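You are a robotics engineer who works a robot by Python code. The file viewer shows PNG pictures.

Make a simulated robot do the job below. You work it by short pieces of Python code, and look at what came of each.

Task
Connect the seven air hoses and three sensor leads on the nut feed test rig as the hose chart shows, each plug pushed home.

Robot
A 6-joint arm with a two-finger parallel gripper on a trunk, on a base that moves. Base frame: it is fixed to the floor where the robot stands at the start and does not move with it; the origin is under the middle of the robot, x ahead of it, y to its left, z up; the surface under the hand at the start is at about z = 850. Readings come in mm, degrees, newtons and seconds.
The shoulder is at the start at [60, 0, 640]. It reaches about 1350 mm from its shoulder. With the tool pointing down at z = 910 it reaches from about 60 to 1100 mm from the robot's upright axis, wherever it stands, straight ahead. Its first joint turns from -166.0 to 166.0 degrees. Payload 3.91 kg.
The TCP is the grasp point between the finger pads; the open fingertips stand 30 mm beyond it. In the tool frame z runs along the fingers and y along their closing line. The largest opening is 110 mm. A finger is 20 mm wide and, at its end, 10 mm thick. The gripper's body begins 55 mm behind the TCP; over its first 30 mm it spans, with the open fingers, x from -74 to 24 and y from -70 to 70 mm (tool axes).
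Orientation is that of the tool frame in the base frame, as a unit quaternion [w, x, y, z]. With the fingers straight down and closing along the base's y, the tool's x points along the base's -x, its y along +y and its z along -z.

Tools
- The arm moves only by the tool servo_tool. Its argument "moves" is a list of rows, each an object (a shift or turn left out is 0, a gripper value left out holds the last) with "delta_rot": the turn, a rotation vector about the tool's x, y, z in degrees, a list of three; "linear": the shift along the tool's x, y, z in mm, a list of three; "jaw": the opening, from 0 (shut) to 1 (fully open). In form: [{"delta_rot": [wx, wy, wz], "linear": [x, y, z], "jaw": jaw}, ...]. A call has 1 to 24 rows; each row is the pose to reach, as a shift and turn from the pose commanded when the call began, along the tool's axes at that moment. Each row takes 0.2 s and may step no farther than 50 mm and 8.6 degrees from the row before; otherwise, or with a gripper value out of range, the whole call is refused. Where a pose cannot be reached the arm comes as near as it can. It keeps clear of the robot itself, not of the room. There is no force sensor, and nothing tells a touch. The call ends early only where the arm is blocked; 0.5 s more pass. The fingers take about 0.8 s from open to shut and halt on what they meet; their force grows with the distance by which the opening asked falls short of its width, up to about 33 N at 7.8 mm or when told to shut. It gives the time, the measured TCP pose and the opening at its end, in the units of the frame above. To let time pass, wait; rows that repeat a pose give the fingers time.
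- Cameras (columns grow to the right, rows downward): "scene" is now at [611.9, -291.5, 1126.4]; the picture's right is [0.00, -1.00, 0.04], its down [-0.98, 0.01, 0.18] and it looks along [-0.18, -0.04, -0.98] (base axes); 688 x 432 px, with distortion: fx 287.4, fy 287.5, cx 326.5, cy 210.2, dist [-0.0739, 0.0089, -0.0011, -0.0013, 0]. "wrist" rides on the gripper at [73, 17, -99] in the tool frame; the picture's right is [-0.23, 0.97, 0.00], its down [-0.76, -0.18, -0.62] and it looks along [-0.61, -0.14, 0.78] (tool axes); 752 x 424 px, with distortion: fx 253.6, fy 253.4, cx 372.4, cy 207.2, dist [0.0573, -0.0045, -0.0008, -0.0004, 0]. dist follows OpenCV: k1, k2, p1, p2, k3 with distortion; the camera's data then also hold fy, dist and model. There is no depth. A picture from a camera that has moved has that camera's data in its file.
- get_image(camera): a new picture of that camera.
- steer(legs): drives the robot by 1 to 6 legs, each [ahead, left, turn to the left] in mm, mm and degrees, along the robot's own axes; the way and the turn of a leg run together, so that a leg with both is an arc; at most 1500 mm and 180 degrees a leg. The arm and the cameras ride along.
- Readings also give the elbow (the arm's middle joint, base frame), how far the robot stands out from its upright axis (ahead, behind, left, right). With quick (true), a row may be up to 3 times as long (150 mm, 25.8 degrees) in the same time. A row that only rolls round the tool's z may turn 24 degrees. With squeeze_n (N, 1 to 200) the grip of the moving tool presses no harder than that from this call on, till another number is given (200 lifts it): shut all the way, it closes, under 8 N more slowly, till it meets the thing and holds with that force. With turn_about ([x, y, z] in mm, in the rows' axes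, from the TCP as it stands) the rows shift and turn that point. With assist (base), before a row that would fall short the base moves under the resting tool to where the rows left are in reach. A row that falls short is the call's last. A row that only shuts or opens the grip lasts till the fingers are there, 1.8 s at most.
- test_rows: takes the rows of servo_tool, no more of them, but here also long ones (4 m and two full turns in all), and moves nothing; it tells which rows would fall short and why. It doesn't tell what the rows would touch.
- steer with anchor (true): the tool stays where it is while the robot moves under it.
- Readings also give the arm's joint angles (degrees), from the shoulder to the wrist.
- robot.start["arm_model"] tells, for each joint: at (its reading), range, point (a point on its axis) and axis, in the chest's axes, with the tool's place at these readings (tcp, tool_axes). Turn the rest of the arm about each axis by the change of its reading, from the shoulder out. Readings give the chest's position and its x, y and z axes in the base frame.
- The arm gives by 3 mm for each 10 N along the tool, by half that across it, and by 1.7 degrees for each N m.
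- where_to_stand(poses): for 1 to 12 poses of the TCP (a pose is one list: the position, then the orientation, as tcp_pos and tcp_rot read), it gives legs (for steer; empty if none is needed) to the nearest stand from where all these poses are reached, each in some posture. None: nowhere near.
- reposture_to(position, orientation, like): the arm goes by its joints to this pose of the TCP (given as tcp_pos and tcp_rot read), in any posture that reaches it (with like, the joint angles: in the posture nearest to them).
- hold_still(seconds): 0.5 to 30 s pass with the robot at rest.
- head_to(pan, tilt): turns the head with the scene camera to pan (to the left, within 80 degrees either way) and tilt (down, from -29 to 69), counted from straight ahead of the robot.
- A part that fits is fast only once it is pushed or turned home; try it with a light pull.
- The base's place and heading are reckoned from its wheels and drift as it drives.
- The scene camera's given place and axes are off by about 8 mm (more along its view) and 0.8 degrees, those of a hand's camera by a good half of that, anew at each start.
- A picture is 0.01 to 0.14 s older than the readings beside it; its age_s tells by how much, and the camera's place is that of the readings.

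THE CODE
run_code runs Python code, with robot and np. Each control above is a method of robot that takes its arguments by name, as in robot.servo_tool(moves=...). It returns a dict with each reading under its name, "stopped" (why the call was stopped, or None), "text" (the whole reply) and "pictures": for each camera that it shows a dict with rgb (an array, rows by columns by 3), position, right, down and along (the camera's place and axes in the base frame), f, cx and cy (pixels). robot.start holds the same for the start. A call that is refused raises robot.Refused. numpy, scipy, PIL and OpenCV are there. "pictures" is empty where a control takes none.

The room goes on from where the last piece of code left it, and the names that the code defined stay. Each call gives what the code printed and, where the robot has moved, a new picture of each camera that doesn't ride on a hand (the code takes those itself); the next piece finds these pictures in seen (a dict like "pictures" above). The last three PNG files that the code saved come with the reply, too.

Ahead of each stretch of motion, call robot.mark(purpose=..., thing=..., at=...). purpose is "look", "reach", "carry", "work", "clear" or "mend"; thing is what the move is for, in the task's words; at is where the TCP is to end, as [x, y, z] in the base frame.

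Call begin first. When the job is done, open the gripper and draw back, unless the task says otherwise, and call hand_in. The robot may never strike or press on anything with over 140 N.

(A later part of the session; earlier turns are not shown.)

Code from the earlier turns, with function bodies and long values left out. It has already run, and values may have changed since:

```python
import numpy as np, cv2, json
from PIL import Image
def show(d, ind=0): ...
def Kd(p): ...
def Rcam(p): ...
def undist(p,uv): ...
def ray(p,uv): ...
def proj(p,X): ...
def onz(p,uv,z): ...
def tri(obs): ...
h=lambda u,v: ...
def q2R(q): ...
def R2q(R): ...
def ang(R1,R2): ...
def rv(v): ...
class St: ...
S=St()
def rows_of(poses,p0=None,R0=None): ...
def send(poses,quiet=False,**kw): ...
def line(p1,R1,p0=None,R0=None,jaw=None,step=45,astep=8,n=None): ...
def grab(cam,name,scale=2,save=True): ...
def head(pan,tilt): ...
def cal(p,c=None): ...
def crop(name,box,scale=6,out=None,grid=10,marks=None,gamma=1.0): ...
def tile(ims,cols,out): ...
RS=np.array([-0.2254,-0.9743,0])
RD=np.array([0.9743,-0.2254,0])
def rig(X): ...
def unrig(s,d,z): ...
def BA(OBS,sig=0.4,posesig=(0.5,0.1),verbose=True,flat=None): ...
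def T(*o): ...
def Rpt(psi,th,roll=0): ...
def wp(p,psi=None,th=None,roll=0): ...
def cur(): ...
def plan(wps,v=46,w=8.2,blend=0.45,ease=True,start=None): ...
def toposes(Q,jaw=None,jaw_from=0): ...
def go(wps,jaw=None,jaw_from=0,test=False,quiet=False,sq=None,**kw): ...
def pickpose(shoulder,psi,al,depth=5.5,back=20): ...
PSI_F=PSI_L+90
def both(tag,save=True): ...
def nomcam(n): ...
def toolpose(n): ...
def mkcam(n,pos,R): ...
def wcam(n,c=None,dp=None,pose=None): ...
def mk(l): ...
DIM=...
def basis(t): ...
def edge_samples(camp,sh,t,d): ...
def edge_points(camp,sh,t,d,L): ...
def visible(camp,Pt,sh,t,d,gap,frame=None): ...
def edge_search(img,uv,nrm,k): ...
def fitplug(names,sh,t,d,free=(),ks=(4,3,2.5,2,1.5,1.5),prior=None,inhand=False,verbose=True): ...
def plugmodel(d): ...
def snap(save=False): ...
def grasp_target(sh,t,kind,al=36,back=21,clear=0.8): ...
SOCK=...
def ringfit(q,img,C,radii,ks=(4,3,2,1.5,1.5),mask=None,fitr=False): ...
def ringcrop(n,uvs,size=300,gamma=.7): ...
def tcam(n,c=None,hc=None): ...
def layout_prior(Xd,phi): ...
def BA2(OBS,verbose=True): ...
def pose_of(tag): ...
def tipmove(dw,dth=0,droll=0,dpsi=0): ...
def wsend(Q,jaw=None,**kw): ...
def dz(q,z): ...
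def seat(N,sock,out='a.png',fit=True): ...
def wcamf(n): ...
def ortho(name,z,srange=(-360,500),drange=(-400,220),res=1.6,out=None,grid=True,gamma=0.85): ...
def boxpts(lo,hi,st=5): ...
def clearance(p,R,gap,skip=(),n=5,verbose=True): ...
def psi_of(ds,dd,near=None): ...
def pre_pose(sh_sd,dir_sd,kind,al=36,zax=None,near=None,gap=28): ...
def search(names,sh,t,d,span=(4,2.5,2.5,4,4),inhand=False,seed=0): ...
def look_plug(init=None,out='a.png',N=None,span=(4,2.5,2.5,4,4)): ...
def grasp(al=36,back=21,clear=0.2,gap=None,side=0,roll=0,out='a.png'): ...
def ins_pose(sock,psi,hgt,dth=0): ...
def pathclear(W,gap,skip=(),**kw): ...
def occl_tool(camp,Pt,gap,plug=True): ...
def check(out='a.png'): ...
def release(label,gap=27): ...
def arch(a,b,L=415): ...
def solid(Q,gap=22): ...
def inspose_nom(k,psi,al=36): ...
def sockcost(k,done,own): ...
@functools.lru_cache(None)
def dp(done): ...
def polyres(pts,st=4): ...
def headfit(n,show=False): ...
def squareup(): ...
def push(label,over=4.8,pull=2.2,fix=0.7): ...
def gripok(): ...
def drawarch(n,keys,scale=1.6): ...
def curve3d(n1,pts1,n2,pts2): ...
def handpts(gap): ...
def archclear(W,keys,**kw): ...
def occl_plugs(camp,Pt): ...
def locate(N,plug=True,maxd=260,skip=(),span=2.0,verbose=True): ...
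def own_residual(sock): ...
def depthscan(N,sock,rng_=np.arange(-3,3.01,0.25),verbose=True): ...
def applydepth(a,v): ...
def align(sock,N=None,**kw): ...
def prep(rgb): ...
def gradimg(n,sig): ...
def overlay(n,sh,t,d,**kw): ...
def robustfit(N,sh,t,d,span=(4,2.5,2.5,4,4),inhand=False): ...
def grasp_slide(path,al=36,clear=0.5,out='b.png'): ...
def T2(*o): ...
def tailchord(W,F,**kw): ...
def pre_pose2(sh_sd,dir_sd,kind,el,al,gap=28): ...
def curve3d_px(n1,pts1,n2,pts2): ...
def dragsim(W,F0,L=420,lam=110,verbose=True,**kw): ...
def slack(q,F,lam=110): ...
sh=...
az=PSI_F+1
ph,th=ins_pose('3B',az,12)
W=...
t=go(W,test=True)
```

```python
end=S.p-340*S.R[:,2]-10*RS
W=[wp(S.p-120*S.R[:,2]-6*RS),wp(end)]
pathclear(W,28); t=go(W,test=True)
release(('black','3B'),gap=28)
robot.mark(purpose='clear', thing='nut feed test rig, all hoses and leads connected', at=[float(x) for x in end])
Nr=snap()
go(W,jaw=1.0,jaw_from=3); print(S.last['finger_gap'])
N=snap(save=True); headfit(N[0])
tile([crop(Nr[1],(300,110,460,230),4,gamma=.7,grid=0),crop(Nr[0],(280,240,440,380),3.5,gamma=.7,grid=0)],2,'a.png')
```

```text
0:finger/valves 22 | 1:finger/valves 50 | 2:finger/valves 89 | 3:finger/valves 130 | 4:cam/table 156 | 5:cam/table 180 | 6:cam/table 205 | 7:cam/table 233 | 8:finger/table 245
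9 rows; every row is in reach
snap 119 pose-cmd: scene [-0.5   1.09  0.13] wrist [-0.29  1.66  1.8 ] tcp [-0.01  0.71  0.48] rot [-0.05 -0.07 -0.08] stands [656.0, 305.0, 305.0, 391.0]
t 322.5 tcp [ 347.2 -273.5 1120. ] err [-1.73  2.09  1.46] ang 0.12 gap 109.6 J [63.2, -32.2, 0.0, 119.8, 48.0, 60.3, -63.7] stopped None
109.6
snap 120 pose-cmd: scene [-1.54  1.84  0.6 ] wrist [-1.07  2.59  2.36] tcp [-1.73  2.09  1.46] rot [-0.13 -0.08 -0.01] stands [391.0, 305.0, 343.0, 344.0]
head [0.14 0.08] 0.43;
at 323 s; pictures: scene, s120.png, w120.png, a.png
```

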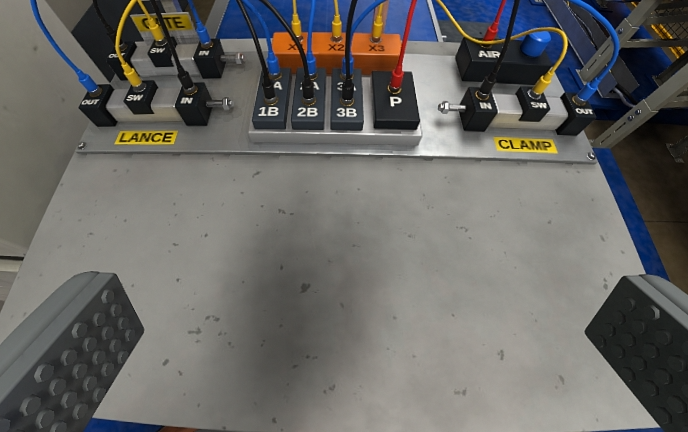

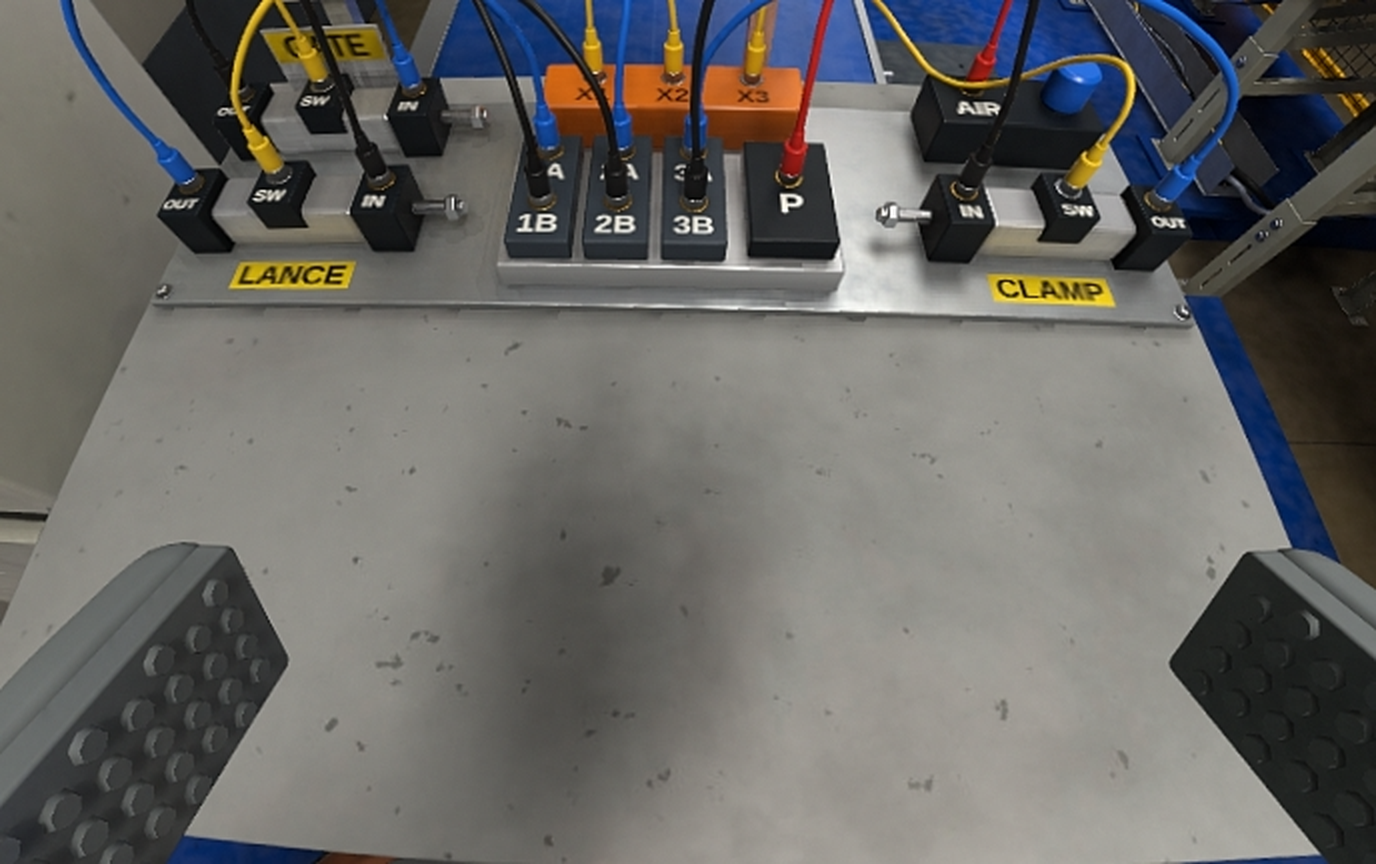

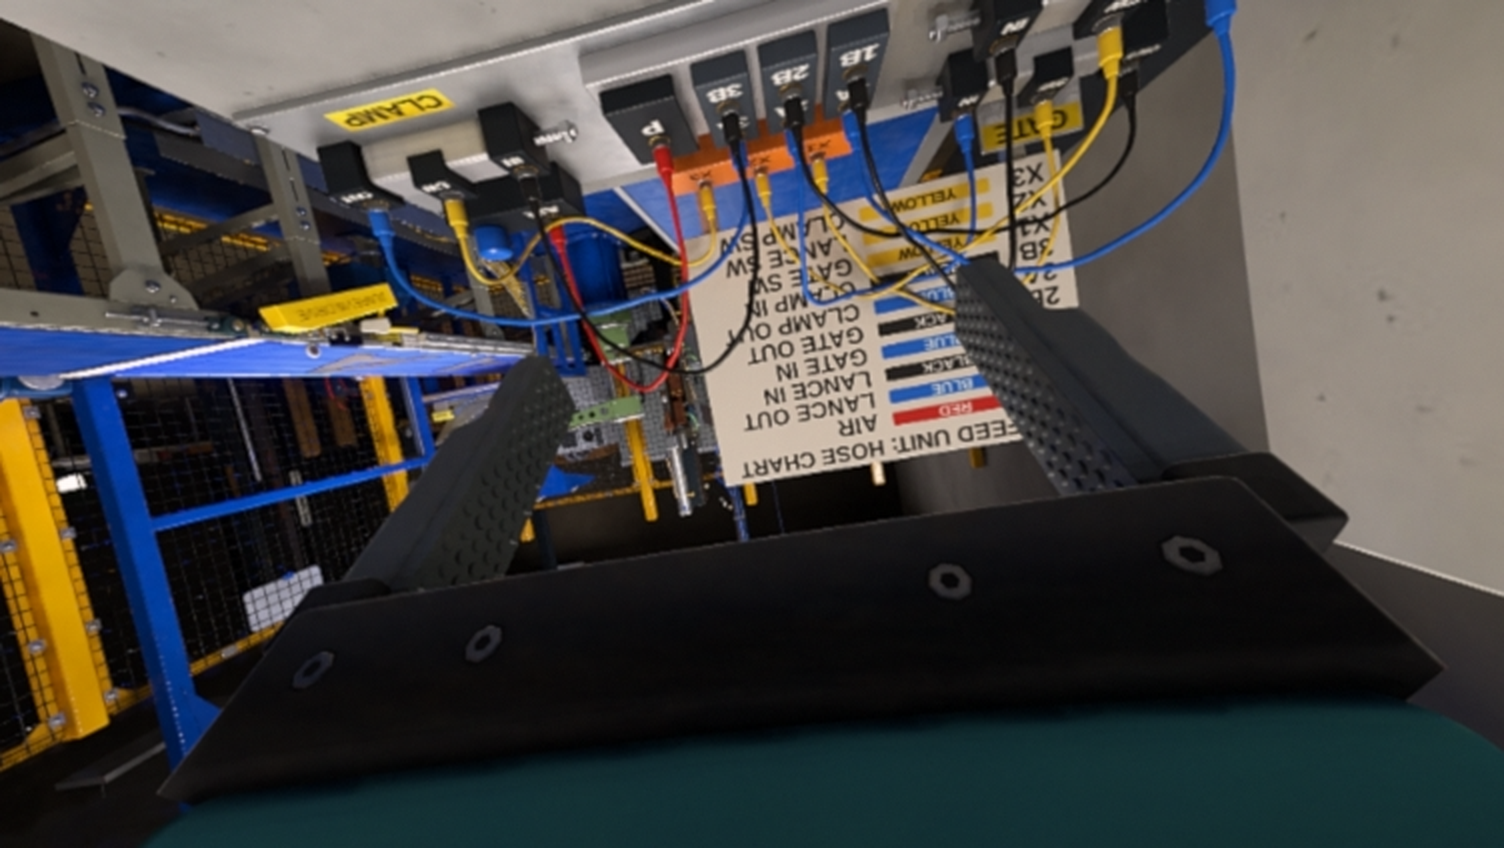

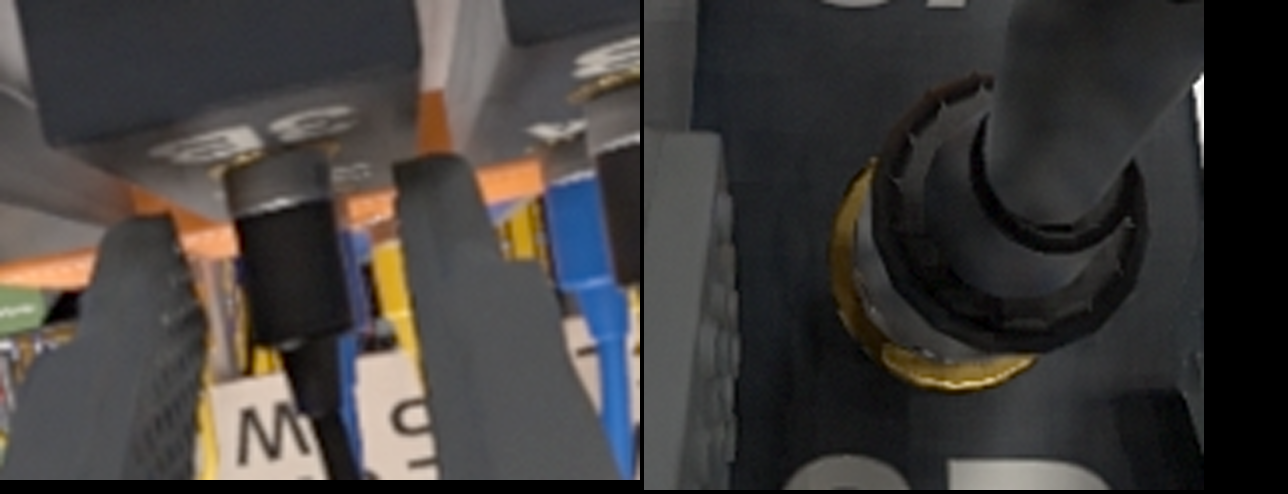

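```python
keys=['LOUT','LSW','LIN','GOUT','GSW','GIN','1A','1B','2A','2B','3A','3B','P','AIR','X1','X2','X3','CIN','CSW','COUT']
t0,R0=pose_of(N[0][1:]); ims=[]
from PIL import ImageDraw
for k in keys:
    c_=proj(tcam(N[0]),(SOCK[k]+[0,0,12]-t0)@R0)[0].astype(int)
    y0=max(c_[1]-17,0)
    im=crop(N[0],(c_[0]-15,y0,c_[0]+15,y0+34),8,gamma=.6,grid=0)
    im=Image.fromarray(np.asarray(im)); ImageDraw.Draw(im).text((4,4),k,fill=(0,255,0)); ims.append(np.asarray(im))
Image.fromarray(np.vstack([np.hstack(ims[i:i+5]) for i in range(0,20,5)])).save('a.png')
def rotcrop(name,box,ang,k=3):
    im=Image.fromarray(np.asarray(crop(name,box,k,gamma=1,grid=0))); return im.rotate(ang,resample=Image.BICUBIC,expand=True)
rotcrop('w95',(440,120,720,300),168,4).save('b.png'); rotcrop(N[1],(330,65,550,255),170,4).save('c.png')
```

```text
at 323 s; pictures: a.png, b.png, c.png
```

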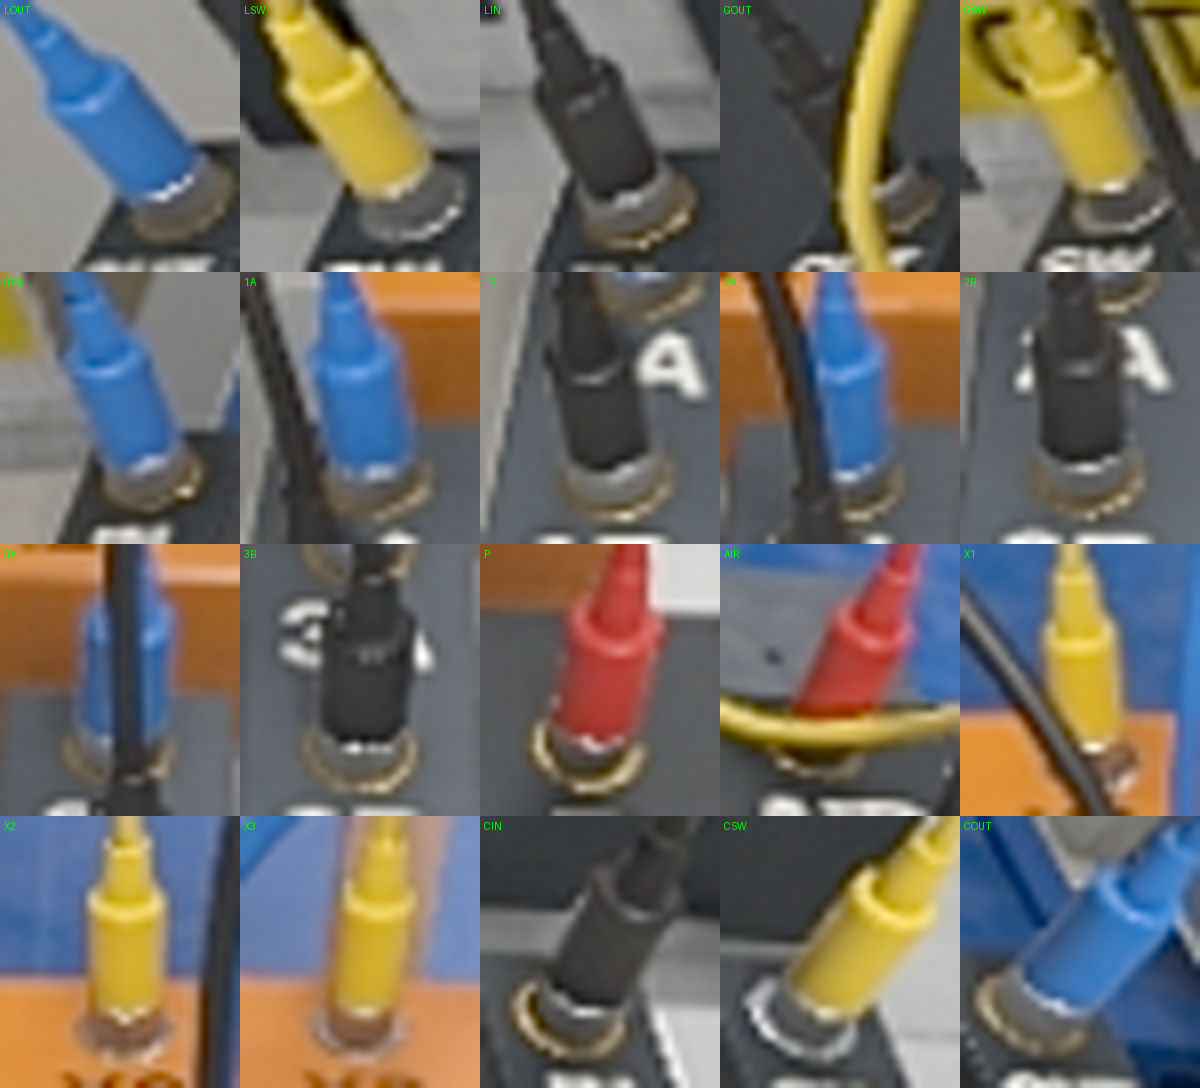

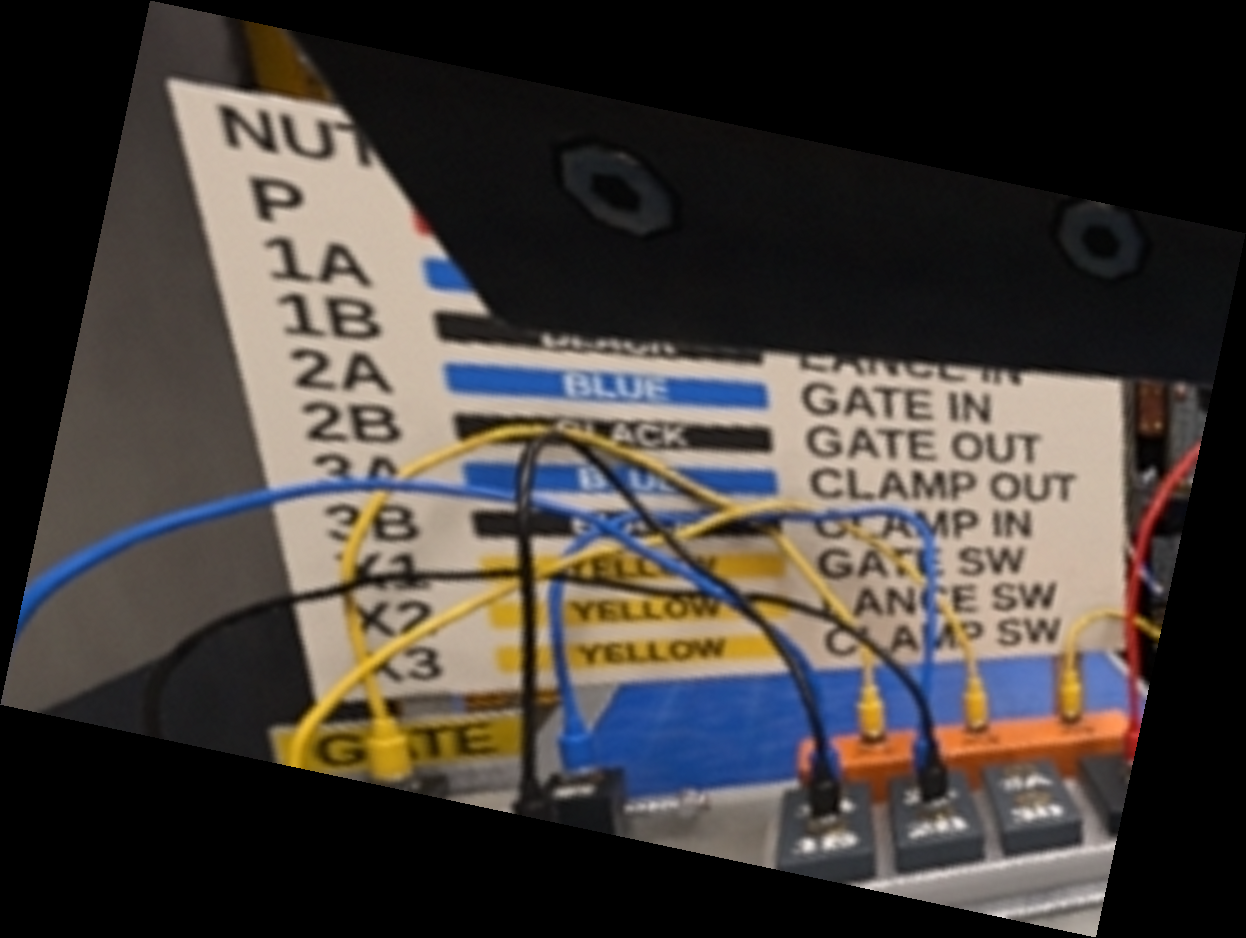

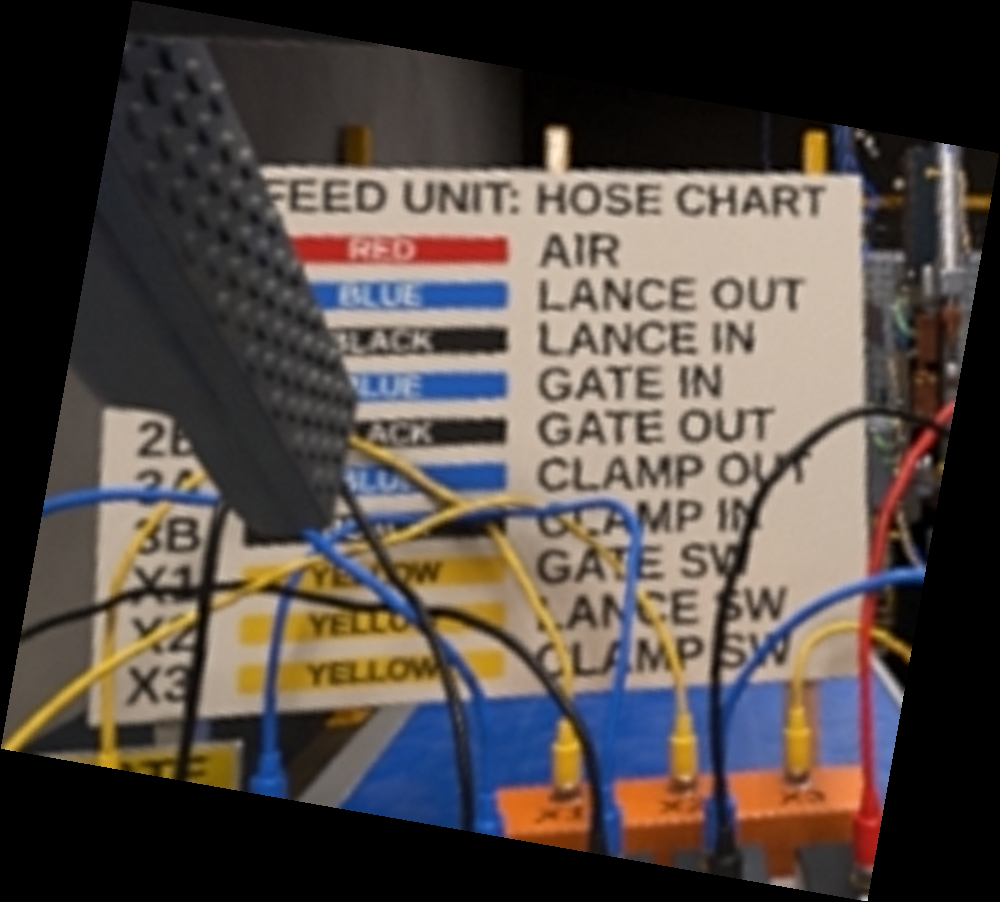

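Request:
hand_in()

```text
Handed in.
```

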